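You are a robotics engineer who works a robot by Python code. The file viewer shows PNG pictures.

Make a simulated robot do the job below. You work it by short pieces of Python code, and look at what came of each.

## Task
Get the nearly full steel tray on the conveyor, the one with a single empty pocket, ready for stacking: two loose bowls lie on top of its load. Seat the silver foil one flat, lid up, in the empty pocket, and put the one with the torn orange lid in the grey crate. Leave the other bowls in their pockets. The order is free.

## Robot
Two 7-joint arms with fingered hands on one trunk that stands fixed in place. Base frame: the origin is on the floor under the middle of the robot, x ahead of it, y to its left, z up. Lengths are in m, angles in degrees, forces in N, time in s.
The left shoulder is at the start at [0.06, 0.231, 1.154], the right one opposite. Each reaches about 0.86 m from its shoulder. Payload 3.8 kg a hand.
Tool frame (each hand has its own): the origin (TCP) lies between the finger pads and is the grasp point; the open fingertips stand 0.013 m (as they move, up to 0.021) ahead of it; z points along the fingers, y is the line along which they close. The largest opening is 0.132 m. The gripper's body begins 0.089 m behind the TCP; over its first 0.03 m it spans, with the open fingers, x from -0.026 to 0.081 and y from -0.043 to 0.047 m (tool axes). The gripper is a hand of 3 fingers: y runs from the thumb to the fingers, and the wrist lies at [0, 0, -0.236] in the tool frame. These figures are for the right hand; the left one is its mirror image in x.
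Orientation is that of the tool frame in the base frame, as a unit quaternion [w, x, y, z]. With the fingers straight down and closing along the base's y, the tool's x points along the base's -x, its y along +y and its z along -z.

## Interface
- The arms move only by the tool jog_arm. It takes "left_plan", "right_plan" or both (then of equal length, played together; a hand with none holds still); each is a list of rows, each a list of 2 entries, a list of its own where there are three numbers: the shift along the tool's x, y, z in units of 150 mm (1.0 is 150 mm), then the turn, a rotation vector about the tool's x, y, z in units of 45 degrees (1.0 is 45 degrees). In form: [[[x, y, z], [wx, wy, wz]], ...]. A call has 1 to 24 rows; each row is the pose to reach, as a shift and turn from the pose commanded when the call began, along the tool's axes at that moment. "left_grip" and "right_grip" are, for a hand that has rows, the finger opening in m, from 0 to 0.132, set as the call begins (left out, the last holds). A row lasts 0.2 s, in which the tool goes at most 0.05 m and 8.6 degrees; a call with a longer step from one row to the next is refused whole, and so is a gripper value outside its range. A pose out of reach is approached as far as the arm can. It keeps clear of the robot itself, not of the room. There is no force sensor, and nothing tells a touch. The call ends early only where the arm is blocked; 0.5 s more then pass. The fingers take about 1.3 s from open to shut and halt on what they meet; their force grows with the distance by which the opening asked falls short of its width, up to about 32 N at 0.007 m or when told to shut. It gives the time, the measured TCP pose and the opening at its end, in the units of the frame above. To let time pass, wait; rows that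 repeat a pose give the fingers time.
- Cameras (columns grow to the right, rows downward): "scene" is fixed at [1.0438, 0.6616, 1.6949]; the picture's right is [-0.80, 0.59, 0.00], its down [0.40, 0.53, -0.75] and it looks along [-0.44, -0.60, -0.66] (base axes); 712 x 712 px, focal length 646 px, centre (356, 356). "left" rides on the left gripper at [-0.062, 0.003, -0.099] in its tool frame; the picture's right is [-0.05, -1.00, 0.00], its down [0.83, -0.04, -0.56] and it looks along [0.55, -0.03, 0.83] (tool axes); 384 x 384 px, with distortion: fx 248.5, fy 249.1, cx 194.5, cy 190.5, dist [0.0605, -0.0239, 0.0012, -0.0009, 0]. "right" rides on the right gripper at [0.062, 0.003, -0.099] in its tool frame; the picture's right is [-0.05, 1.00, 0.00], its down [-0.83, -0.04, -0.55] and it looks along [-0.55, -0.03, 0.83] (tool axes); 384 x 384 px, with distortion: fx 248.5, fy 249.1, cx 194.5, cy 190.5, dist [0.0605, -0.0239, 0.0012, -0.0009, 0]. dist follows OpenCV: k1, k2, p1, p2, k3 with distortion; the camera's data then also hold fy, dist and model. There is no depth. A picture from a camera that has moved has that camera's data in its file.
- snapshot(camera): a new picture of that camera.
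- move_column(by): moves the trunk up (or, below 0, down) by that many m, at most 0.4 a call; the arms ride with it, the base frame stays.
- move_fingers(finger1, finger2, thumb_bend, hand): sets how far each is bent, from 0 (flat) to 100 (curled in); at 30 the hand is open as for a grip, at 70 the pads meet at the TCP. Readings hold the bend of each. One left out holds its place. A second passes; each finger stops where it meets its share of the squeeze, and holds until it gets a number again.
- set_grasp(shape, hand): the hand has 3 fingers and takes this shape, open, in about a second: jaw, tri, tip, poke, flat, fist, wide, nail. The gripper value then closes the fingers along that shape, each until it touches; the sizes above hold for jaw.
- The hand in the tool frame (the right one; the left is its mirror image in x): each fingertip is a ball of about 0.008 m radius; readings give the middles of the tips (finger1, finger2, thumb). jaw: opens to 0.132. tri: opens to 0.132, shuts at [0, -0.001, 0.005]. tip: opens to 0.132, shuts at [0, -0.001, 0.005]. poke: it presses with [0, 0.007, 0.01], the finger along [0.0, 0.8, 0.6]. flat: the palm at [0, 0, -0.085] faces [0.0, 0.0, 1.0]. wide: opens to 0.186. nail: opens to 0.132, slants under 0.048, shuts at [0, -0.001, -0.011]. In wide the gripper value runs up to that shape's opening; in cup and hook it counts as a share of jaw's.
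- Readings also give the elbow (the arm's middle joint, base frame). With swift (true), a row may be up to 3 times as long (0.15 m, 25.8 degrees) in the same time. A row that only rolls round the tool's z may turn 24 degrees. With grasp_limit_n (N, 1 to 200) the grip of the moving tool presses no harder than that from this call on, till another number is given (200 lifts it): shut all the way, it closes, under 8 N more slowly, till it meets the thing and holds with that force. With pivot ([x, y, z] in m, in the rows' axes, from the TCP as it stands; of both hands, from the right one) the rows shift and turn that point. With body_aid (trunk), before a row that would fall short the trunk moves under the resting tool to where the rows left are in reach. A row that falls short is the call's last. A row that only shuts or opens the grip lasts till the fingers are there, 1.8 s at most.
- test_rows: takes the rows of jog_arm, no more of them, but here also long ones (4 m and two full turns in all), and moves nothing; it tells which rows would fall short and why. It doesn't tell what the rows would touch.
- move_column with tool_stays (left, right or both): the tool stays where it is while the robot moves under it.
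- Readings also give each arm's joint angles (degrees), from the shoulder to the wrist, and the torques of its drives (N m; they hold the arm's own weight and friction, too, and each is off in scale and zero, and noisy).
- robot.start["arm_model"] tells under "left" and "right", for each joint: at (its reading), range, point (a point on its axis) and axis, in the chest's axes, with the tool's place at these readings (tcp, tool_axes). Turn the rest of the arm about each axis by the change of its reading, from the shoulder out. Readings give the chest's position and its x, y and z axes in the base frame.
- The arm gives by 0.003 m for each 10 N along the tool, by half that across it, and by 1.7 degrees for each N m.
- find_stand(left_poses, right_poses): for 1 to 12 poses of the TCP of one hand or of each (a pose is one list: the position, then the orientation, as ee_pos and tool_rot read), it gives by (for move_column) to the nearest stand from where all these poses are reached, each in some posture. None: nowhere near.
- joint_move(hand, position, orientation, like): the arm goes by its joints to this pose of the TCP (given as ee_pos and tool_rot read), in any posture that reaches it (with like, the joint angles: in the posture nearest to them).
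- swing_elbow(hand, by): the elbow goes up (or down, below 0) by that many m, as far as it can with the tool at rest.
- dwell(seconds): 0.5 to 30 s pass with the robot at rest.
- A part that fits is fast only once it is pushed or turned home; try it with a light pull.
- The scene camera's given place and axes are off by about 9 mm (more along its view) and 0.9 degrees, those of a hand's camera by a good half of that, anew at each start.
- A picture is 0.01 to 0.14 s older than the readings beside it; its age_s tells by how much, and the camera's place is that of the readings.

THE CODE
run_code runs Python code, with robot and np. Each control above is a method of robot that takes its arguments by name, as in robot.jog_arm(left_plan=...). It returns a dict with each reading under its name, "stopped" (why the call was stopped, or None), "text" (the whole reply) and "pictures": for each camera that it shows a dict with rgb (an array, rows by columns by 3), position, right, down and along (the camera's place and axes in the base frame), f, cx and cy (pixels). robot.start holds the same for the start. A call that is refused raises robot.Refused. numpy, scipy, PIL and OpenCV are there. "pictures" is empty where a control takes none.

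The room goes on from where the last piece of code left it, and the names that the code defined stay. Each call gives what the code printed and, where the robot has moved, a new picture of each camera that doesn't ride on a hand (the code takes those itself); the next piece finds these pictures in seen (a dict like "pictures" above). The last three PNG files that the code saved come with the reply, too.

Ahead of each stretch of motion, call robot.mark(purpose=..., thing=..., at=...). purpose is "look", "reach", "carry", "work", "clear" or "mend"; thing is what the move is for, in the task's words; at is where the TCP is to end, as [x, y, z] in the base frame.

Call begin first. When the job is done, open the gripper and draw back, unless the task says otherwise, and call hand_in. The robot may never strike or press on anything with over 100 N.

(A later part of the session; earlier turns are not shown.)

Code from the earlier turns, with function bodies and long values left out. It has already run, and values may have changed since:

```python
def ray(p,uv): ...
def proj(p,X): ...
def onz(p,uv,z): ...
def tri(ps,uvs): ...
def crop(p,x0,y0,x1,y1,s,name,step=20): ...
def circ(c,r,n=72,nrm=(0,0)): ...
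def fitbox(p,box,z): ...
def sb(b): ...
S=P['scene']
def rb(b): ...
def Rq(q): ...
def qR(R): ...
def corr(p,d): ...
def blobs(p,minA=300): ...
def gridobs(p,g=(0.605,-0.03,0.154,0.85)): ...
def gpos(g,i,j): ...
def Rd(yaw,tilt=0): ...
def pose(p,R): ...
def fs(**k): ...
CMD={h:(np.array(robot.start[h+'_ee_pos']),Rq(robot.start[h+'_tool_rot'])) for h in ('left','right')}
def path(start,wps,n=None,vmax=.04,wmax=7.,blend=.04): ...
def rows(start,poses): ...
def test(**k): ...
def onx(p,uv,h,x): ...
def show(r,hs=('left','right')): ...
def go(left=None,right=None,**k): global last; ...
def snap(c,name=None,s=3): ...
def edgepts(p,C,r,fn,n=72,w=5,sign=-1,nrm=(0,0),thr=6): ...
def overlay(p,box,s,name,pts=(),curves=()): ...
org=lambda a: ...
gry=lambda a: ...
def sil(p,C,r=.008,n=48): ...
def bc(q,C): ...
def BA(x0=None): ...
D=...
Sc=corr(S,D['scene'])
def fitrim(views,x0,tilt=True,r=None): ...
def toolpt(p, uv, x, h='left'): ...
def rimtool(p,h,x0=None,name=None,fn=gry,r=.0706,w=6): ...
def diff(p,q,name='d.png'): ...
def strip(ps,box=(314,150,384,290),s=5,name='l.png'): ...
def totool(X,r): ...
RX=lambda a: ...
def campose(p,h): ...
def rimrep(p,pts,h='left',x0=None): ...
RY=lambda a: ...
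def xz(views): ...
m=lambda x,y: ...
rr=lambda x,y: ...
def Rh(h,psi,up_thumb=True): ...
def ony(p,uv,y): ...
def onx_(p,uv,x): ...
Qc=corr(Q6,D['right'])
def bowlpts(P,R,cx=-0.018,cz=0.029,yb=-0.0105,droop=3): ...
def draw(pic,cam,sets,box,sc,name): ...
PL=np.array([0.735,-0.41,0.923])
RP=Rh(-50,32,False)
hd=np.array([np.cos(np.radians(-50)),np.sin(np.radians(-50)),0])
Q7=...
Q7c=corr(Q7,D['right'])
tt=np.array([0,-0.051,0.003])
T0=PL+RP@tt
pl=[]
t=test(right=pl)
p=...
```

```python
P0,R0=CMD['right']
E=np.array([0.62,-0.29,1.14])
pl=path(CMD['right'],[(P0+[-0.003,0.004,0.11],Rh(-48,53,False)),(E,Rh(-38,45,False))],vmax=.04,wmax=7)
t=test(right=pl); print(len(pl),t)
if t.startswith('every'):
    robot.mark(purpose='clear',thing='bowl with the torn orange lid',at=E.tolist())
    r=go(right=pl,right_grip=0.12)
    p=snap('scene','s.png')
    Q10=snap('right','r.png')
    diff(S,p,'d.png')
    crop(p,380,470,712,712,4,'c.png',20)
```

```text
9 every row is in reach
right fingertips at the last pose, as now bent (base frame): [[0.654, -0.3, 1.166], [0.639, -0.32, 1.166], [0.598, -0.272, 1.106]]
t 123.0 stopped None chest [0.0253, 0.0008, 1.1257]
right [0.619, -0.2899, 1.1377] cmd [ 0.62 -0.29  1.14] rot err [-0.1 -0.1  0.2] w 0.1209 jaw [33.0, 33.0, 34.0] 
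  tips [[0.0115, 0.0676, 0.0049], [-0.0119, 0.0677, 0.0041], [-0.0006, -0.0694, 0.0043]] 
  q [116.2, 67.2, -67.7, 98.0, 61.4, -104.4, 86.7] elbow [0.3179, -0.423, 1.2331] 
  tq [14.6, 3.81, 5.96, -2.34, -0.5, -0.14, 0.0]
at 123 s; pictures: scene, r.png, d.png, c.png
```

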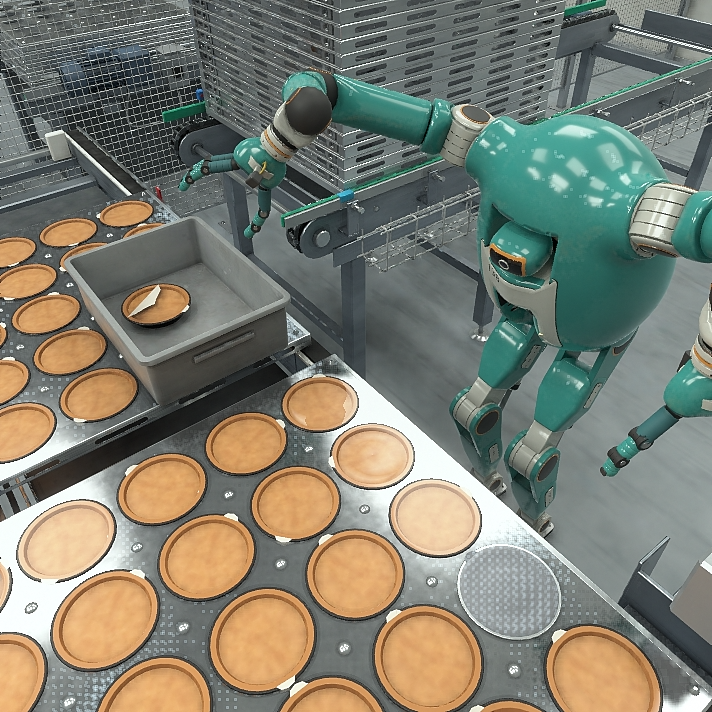

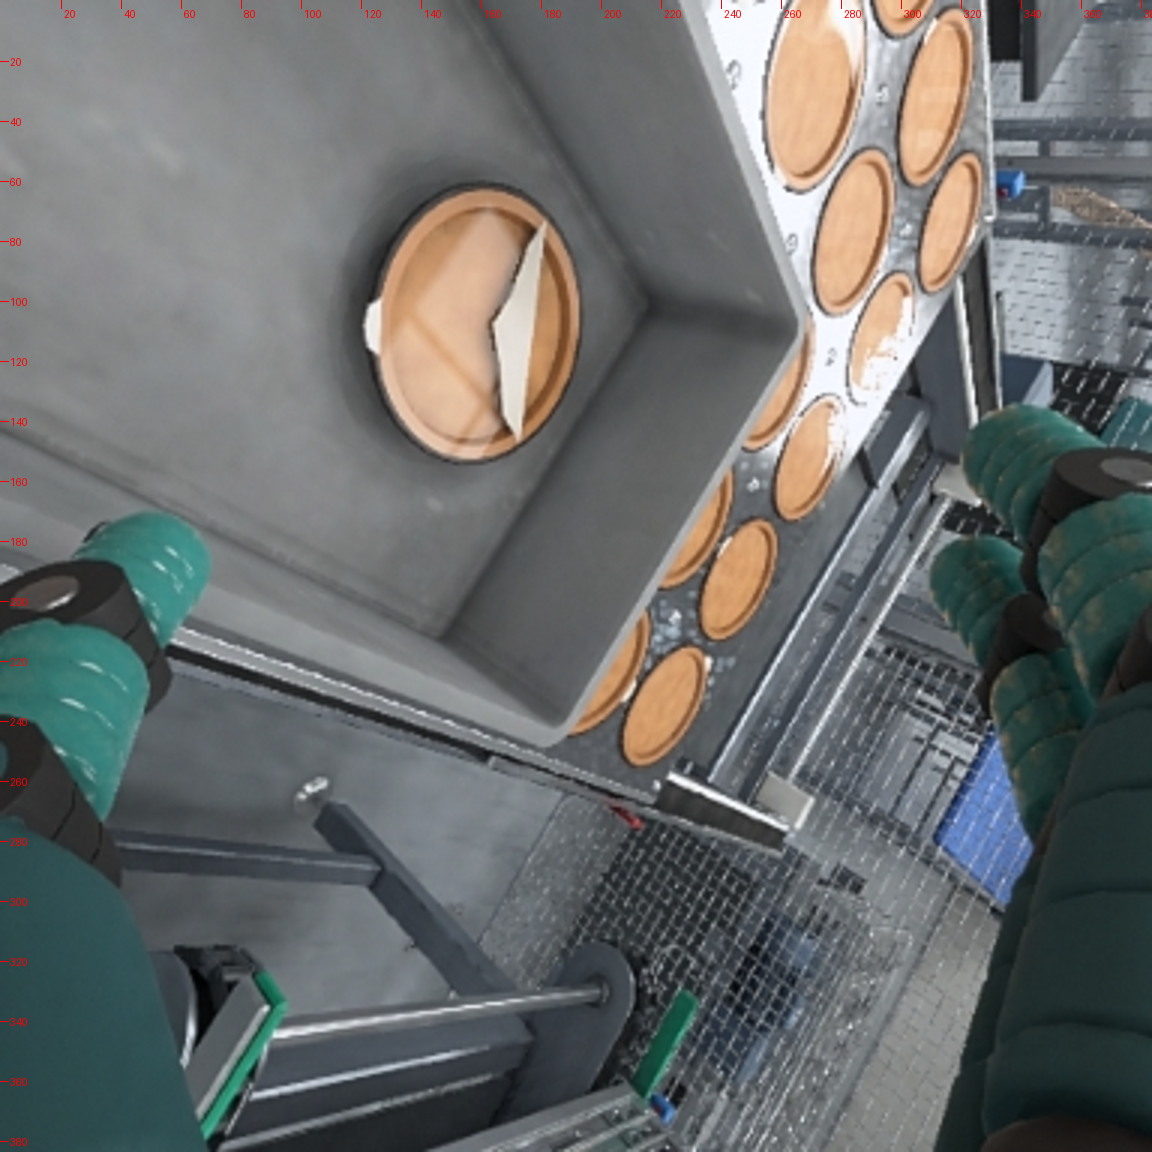

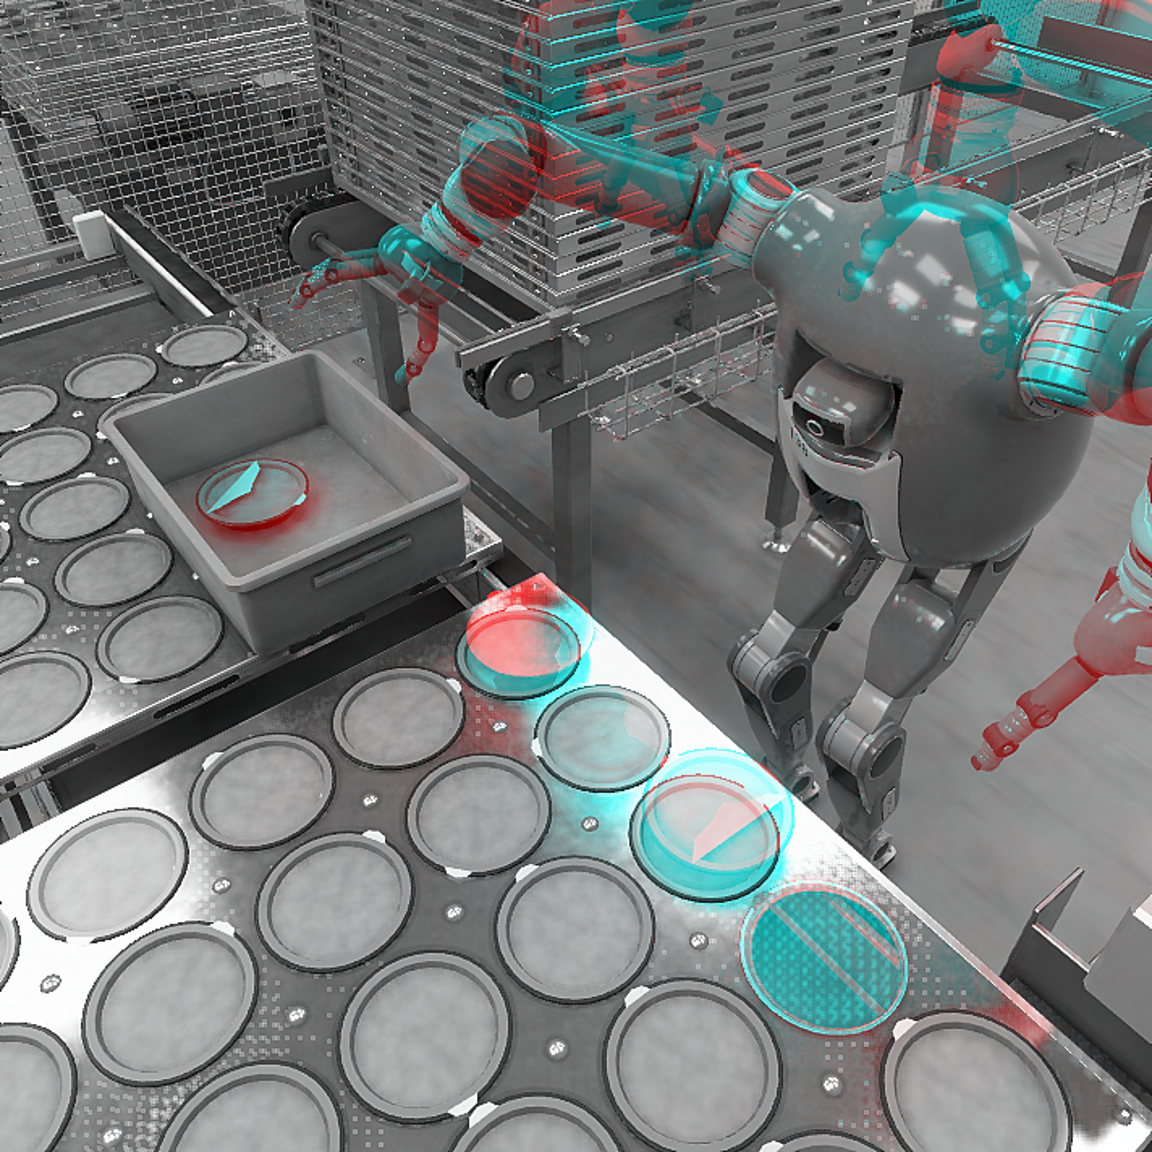

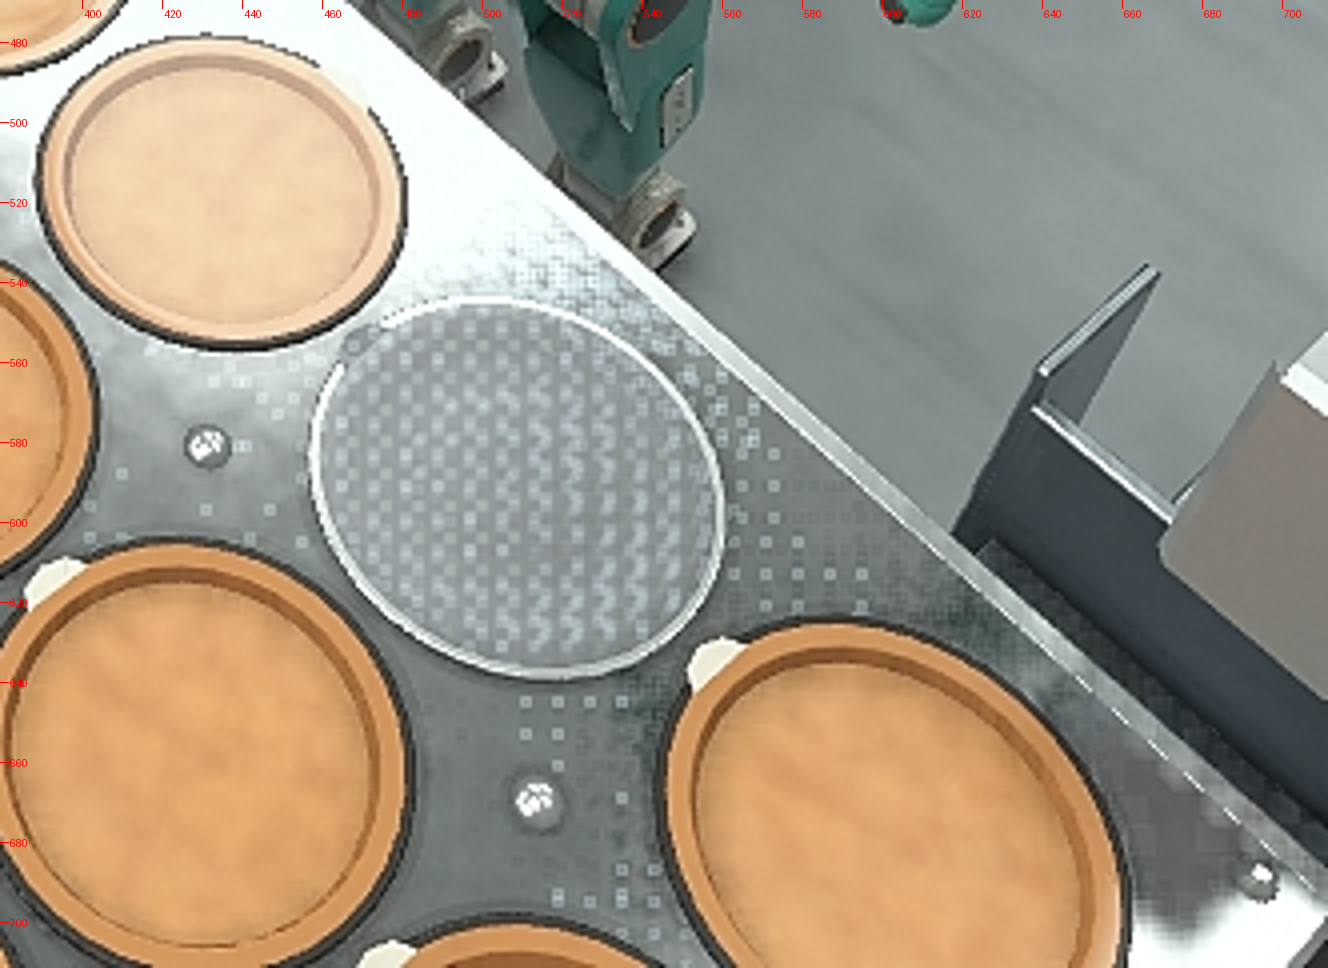

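Request:
hand_in()

```text
Handed in.
```

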